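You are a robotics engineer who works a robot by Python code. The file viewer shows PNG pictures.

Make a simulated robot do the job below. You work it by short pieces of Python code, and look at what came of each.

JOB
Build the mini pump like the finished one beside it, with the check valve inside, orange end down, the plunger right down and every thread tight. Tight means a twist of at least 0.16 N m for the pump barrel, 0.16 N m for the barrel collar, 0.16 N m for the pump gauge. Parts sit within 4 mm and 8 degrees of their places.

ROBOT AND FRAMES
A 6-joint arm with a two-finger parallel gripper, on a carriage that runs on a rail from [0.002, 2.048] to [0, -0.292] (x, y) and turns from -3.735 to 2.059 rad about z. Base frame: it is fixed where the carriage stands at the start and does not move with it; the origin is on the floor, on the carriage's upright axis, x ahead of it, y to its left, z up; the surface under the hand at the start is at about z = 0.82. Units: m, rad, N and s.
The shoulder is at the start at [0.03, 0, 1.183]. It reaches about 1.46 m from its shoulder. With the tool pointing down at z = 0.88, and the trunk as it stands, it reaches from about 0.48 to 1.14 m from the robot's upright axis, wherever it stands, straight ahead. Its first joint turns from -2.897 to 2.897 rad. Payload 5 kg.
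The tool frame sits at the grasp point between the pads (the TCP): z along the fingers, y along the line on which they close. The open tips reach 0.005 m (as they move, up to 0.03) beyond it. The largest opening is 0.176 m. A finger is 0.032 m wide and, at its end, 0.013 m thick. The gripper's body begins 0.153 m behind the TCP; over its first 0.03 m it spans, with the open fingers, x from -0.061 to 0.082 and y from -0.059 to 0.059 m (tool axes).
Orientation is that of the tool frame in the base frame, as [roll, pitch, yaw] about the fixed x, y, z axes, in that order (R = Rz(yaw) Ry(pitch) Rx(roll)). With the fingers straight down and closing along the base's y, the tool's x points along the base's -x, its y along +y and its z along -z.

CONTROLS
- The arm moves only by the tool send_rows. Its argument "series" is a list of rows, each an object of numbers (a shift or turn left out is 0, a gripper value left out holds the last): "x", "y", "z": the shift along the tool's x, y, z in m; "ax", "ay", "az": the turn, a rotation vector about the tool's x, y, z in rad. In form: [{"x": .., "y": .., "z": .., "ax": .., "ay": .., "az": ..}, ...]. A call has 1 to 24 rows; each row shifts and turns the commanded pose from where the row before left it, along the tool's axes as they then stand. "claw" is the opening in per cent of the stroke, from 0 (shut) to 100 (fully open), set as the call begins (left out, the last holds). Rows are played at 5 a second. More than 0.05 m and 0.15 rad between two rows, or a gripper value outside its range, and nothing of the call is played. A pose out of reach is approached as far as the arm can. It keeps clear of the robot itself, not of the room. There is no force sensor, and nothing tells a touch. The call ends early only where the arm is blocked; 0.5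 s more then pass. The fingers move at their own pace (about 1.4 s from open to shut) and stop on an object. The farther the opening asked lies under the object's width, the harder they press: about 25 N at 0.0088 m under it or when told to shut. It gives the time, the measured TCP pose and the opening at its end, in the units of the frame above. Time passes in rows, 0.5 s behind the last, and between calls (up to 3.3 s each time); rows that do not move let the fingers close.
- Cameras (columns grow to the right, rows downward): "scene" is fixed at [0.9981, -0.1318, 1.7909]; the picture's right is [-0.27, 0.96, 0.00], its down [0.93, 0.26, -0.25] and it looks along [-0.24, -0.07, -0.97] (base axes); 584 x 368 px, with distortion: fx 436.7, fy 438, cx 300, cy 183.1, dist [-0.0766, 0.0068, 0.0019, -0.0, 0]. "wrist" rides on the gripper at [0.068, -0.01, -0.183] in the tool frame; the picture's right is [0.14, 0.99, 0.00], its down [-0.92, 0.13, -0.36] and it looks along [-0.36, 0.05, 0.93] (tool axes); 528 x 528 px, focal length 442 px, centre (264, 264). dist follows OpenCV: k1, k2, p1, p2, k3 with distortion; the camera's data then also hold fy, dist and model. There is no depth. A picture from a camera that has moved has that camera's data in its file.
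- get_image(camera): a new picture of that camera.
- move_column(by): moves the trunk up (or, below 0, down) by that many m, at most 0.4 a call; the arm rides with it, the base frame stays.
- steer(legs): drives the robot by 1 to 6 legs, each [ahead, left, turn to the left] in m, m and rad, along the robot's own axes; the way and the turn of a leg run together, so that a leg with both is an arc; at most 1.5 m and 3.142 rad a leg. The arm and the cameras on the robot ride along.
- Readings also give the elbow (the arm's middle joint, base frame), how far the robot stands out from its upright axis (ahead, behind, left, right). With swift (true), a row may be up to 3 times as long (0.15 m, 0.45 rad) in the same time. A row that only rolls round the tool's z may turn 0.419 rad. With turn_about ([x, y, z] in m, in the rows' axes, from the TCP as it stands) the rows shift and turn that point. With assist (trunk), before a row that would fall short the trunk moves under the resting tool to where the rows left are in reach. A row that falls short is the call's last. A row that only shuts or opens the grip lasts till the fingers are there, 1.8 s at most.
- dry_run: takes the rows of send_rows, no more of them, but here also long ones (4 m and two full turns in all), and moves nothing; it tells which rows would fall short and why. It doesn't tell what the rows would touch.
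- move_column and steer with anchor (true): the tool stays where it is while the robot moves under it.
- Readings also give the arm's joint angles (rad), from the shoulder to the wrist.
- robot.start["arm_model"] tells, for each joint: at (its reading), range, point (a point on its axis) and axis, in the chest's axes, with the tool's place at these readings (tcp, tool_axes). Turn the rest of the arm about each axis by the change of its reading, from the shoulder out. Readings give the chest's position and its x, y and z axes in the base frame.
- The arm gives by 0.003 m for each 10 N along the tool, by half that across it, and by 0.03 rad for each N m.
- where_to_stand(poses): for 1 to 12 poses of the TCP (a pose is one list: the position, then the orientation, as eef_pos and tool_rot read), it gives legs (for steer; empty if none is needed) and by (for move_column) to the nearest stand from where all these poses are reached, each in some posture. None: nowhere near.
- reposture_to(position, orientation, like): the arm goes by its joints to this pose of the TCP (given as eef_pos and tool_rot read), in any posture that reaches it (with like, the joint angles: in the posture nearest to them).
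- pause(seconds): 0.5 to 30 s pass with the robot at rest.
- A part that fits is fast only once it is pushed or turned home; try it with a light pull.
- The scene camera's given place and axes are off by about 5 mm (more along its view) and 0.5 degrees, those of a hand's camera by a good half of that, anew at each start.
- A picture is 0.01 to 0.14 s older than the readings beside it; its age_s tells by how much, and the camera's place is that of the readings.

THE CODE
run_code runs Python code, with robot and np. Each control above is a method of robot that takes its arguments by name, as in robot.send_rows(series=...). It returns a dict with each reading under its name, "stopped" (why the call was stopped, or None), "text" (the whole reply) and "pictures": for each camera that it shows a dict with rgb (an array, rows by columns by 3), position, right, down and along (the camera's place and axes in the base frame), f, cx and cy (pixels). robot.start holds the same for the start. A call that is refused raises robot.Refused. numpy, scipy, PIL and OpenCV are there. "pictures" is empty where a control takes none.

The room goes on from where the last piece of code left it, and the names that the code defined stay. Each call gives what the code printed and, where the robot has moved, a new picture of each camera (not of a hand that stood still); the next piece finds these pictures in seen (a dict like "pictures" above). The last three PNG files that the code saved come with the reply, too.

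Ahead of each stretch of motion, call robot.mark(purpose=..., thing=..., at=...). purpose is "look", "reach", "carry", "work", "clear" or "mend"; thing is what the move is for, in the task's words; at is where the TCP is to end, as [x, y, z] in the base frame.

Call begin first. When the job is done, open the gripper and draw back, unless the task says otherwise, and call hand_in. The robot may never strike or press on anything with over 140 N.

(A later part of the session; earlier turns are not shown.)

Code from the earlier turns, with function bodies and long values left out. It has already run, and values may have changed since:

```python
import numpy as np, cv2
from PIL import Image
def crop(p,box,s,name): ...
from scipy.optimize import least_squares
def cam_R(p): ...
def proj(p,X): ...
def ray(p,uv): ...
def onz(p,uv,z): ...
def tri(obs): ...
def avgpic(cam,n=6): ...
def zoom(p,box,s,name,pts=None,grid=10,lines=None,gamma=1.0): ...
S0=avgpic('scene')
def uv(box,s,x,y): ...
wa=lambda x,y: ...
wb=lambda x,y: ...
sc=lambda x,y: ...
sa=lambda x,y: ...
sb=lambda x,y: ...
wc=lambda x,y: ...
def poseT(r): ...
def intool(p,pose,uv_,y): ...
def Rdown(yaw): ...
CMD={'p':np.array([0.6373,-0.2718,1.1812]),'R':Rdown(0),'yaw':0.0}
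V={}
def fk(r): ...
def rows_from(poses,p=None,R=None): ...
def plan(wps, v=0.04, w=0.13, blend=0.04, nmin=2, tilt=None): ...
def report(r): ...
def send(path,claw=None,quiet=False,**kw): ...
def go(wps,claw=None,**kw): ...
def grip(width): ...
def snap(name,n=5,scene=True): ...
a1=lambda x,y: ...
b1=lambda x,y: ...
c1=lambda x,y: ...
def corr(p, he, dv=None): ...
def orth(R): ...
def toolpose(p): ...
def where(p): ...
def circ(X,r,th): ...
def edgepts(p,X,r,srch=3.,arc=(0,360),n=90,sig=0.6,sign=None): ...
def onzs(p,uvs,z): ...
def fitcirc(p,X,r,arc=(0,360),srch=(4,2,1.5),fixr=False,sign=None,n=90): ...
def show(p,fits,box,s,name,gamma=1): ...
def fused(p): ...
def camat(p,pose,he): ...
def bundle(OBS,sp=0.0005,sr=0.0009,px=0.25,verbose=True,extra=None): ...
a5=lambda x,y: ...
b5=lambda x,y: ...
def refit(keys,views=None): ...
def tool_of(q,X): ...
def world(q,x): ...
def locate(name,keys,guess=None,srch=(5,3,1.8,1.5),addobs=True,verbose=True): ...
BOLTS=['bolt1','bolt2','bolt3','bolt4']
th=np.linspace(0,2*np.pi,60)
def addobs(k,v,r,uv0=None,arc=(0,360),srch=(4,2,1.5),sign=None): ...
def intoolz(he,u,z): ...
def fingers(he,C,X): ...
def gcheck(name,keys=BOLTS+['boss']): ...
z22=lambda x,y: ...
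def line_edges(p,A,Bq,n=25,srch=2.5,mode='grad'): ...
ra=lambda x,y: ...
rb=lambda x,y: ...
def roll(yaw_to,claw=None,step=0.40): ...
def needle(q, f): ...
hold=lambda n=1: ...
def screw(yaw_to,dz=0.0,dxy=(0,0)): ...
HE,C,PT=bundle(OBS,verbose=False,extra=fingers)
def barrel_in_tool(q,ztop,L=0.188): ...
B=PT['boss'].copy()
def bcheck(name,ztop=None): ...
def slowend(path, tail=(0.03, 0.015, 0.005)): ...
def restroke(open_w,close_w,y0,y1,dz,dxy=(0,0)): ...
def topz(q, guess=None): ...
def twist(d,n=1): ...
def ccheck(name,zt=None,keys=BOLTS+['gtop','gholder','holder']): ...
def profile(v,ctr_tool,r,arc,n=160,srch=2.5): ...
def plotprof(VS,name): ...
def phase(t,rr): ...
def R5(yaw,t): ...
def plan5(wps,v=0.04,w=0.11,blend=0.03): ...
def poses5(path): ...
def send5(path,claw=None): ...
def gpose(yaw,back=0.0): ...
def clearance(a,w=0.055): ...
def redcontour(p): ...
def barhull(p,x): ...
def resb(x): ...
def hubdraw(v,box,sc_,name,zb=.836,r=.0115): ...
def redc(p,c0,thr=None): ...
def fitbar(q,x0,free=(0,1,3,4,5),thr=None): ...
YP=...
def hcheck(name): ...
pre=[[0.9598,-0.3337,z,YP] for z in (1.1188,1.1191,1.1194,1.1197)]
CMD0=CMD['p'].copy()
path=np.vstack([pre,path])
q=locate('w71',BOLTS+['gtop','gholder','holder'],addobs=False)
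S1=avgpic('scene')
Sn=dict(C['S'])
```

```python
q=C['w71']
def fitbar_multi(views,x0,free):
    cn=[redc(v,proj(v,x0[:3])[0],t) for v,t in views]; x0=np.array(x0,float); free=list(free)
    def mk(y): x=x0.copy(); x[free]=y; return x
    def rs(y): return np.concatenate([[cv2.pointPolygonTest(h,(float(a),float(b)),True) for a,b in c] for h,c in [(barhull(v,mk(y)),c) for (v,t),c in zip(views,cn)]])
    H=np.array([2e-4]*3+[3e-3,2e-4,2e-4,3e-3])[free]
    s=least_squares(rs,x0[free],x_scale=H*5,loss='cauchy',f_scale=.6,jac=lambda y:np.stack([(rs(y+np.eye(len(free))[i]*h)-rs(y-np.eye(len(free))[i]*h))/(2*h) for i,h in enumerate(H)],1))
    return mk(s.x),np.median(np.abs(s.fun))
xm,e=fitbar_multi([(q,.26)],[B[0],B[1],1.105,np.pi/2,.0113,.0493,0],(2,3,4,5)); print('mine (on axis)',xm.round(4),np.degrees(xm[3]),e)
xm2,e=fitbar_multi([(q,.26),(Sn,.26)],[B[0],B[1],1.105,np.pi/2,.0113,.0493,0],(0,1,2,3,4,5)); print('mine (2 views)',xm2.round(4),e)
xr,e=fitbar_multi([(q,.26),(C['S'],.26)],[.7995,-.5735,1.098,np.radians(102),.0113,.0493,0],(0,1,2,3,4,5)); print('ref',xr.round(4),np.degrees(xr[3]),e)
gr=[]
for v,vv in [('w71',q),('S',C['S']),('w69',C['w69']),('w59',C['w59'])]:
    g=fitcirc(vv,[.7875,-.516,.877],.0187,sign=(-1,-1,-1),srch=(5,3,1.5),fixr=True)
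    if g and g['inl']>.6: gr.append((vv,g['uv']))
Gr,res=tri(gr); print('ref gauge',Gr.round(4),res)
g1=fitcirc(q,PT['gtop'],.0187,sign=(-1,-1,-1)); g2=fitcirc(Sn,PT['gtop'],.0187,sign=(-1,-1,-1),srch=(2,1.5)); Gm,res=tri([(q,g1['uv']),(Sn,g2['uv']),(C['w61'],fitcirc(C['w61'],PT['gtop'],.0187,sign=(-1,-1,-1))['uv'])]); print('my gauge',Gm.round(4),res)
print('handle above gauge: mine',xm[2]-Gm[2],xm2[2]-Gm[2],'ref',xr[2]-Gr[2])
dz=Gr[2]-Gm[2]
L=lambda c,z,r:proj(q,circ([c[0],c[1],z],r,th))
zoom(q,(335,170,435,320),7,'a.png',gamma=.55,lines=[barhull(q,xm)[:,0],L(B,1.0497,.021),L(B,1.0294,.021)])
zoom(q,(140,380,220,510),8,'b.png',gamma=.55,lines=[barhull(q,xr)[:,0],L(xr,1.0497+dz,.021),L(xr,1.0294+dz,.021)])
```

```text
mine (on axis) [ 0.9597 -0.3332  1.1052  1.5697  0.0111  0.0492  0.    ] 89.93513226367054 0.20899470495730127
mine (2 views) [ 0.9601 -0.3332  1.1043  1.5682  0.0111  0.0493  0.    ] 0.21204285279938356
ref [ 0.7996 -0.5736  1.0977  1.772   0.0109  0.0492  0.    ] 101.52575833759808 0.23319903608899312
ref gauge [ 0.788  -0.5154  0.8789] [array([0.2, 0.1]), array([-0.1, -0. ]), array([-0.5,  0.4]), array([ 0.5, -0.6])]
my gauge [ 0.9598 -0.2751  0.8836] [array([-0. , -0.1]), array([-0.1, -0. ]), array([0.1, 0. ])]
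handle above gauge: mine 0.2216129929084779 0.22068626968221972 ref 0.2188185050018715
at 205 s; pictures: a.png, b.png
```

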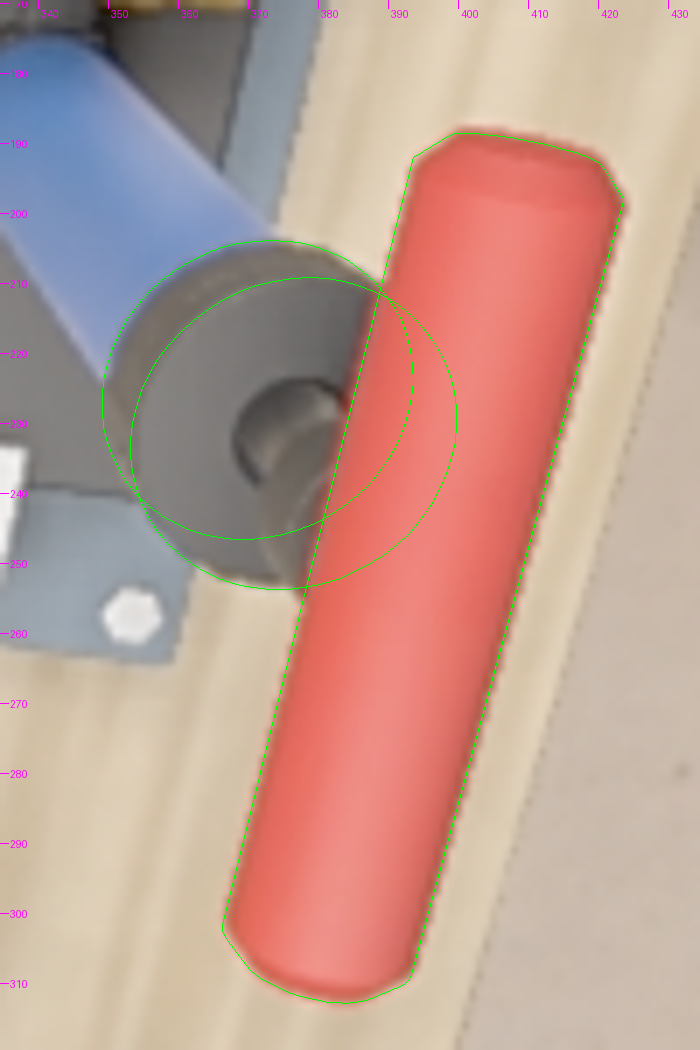

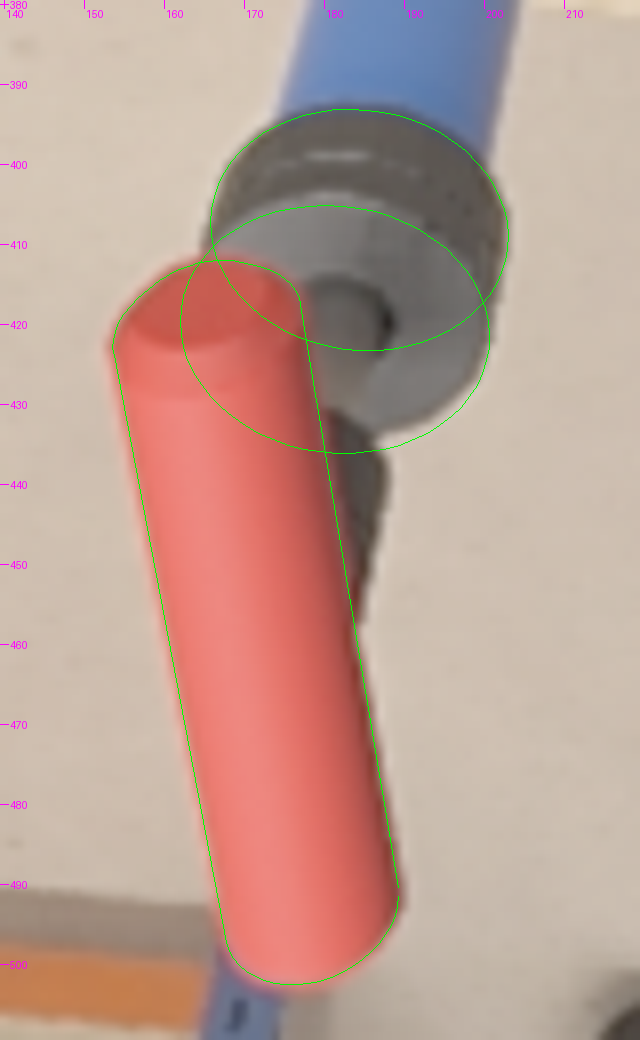

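```python
def zfit(view,xy,r,z0,arc,srch=2.5):
    z=z0
    for sr in (srch,1.5):
        e,st=edgepts(view,[xy[0],xy[1],z],r,sr,arc,n=40)
        s=least_squares(lambda h:(np.linalg.norm(onzs(view,e,h[0])[:,:2]-np.array(xy),axis=1)-r)*1e3,[z],x_scale=1e-3,loss='cauchy',f_scale=.4); z=s.x[0]
    return round(z,4),round(np.median(np.abs(s.fun)),2)
def az(view,xy): c=view['position']; return np.degrees(np.arctan2(c[1]-xy[1],c[0]-xy[0]))
for nm,xy,d0,xb in [('mine',B[:2],0,xm),('ref',xr[:2],-.007,xr)]:
    a=az(q,xy)
    cb=zfit(q,xy,.021,1.0294+d0,(a-50,a+50)); ft=zfit(q,xy,.0183,.8365+d0,(a+15,a+55) if nm=='ref' else (a+10,a+60))
    print(nm,'collar bottom',cb,'boss foot',ft,'handle',xb[2].round(4),'handle - collar bottom',round(xb[2]-cb[0],4))
print('ref collar top far edge',zfit(q,xr[:2],.021,1.043,(az(q,xr[:2])+200,az(q,xr[:2])+250)),'mine',zfit(q,B[:2],.021,1.0497,(az(q,B[:2])+70,az(q,B[:2])+130)))
# anything else moved?
d=np.abs(S1['rgb'].astype(float)-S0['rgb'].astype(float)).max(2); Image.fromarray(np.hstack([S1['rgb'],np.repeat(np.clip(d*4,0,255).astype(np.uint8)[...,None],3,2)])).save('a.png')
```

```text
mine collar bottom (np.float64(1.0306), np.float64(0.06)) boss foot (np.float64(0.8543), np.float64(0.19)) handle 1.1052 handle - collar bottom 0.0746
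ref collar bottom (np.float64(1.0232), np.float64(0.11)) boss foot (np.float64(0.834), np.float64(0.4)) handle 1.0977 handle - collar bottom 0.0745
ref collar top far edge (np.float64(1.0424), np.float64(0.1)) mine (np.float64(1.0482), np.float64(0.12))
at 205 s; pictures: a.png
```

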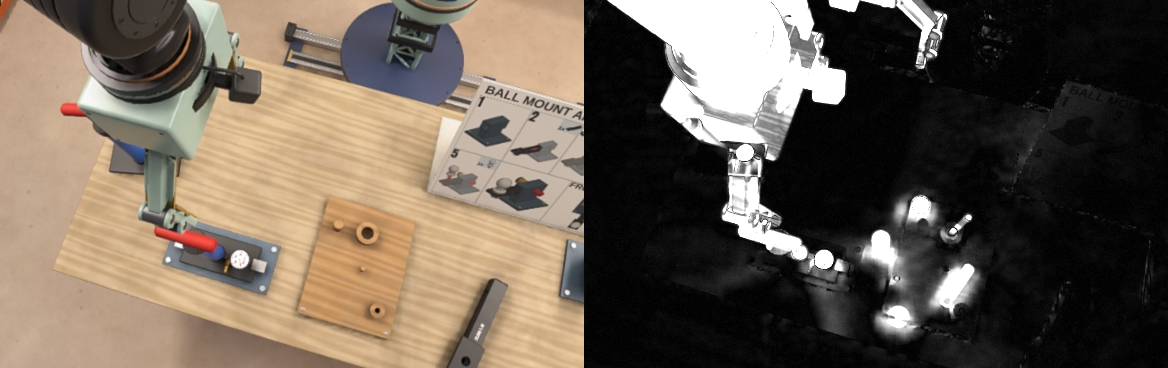

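Request:
hand_in()

```text
Handed in.
```

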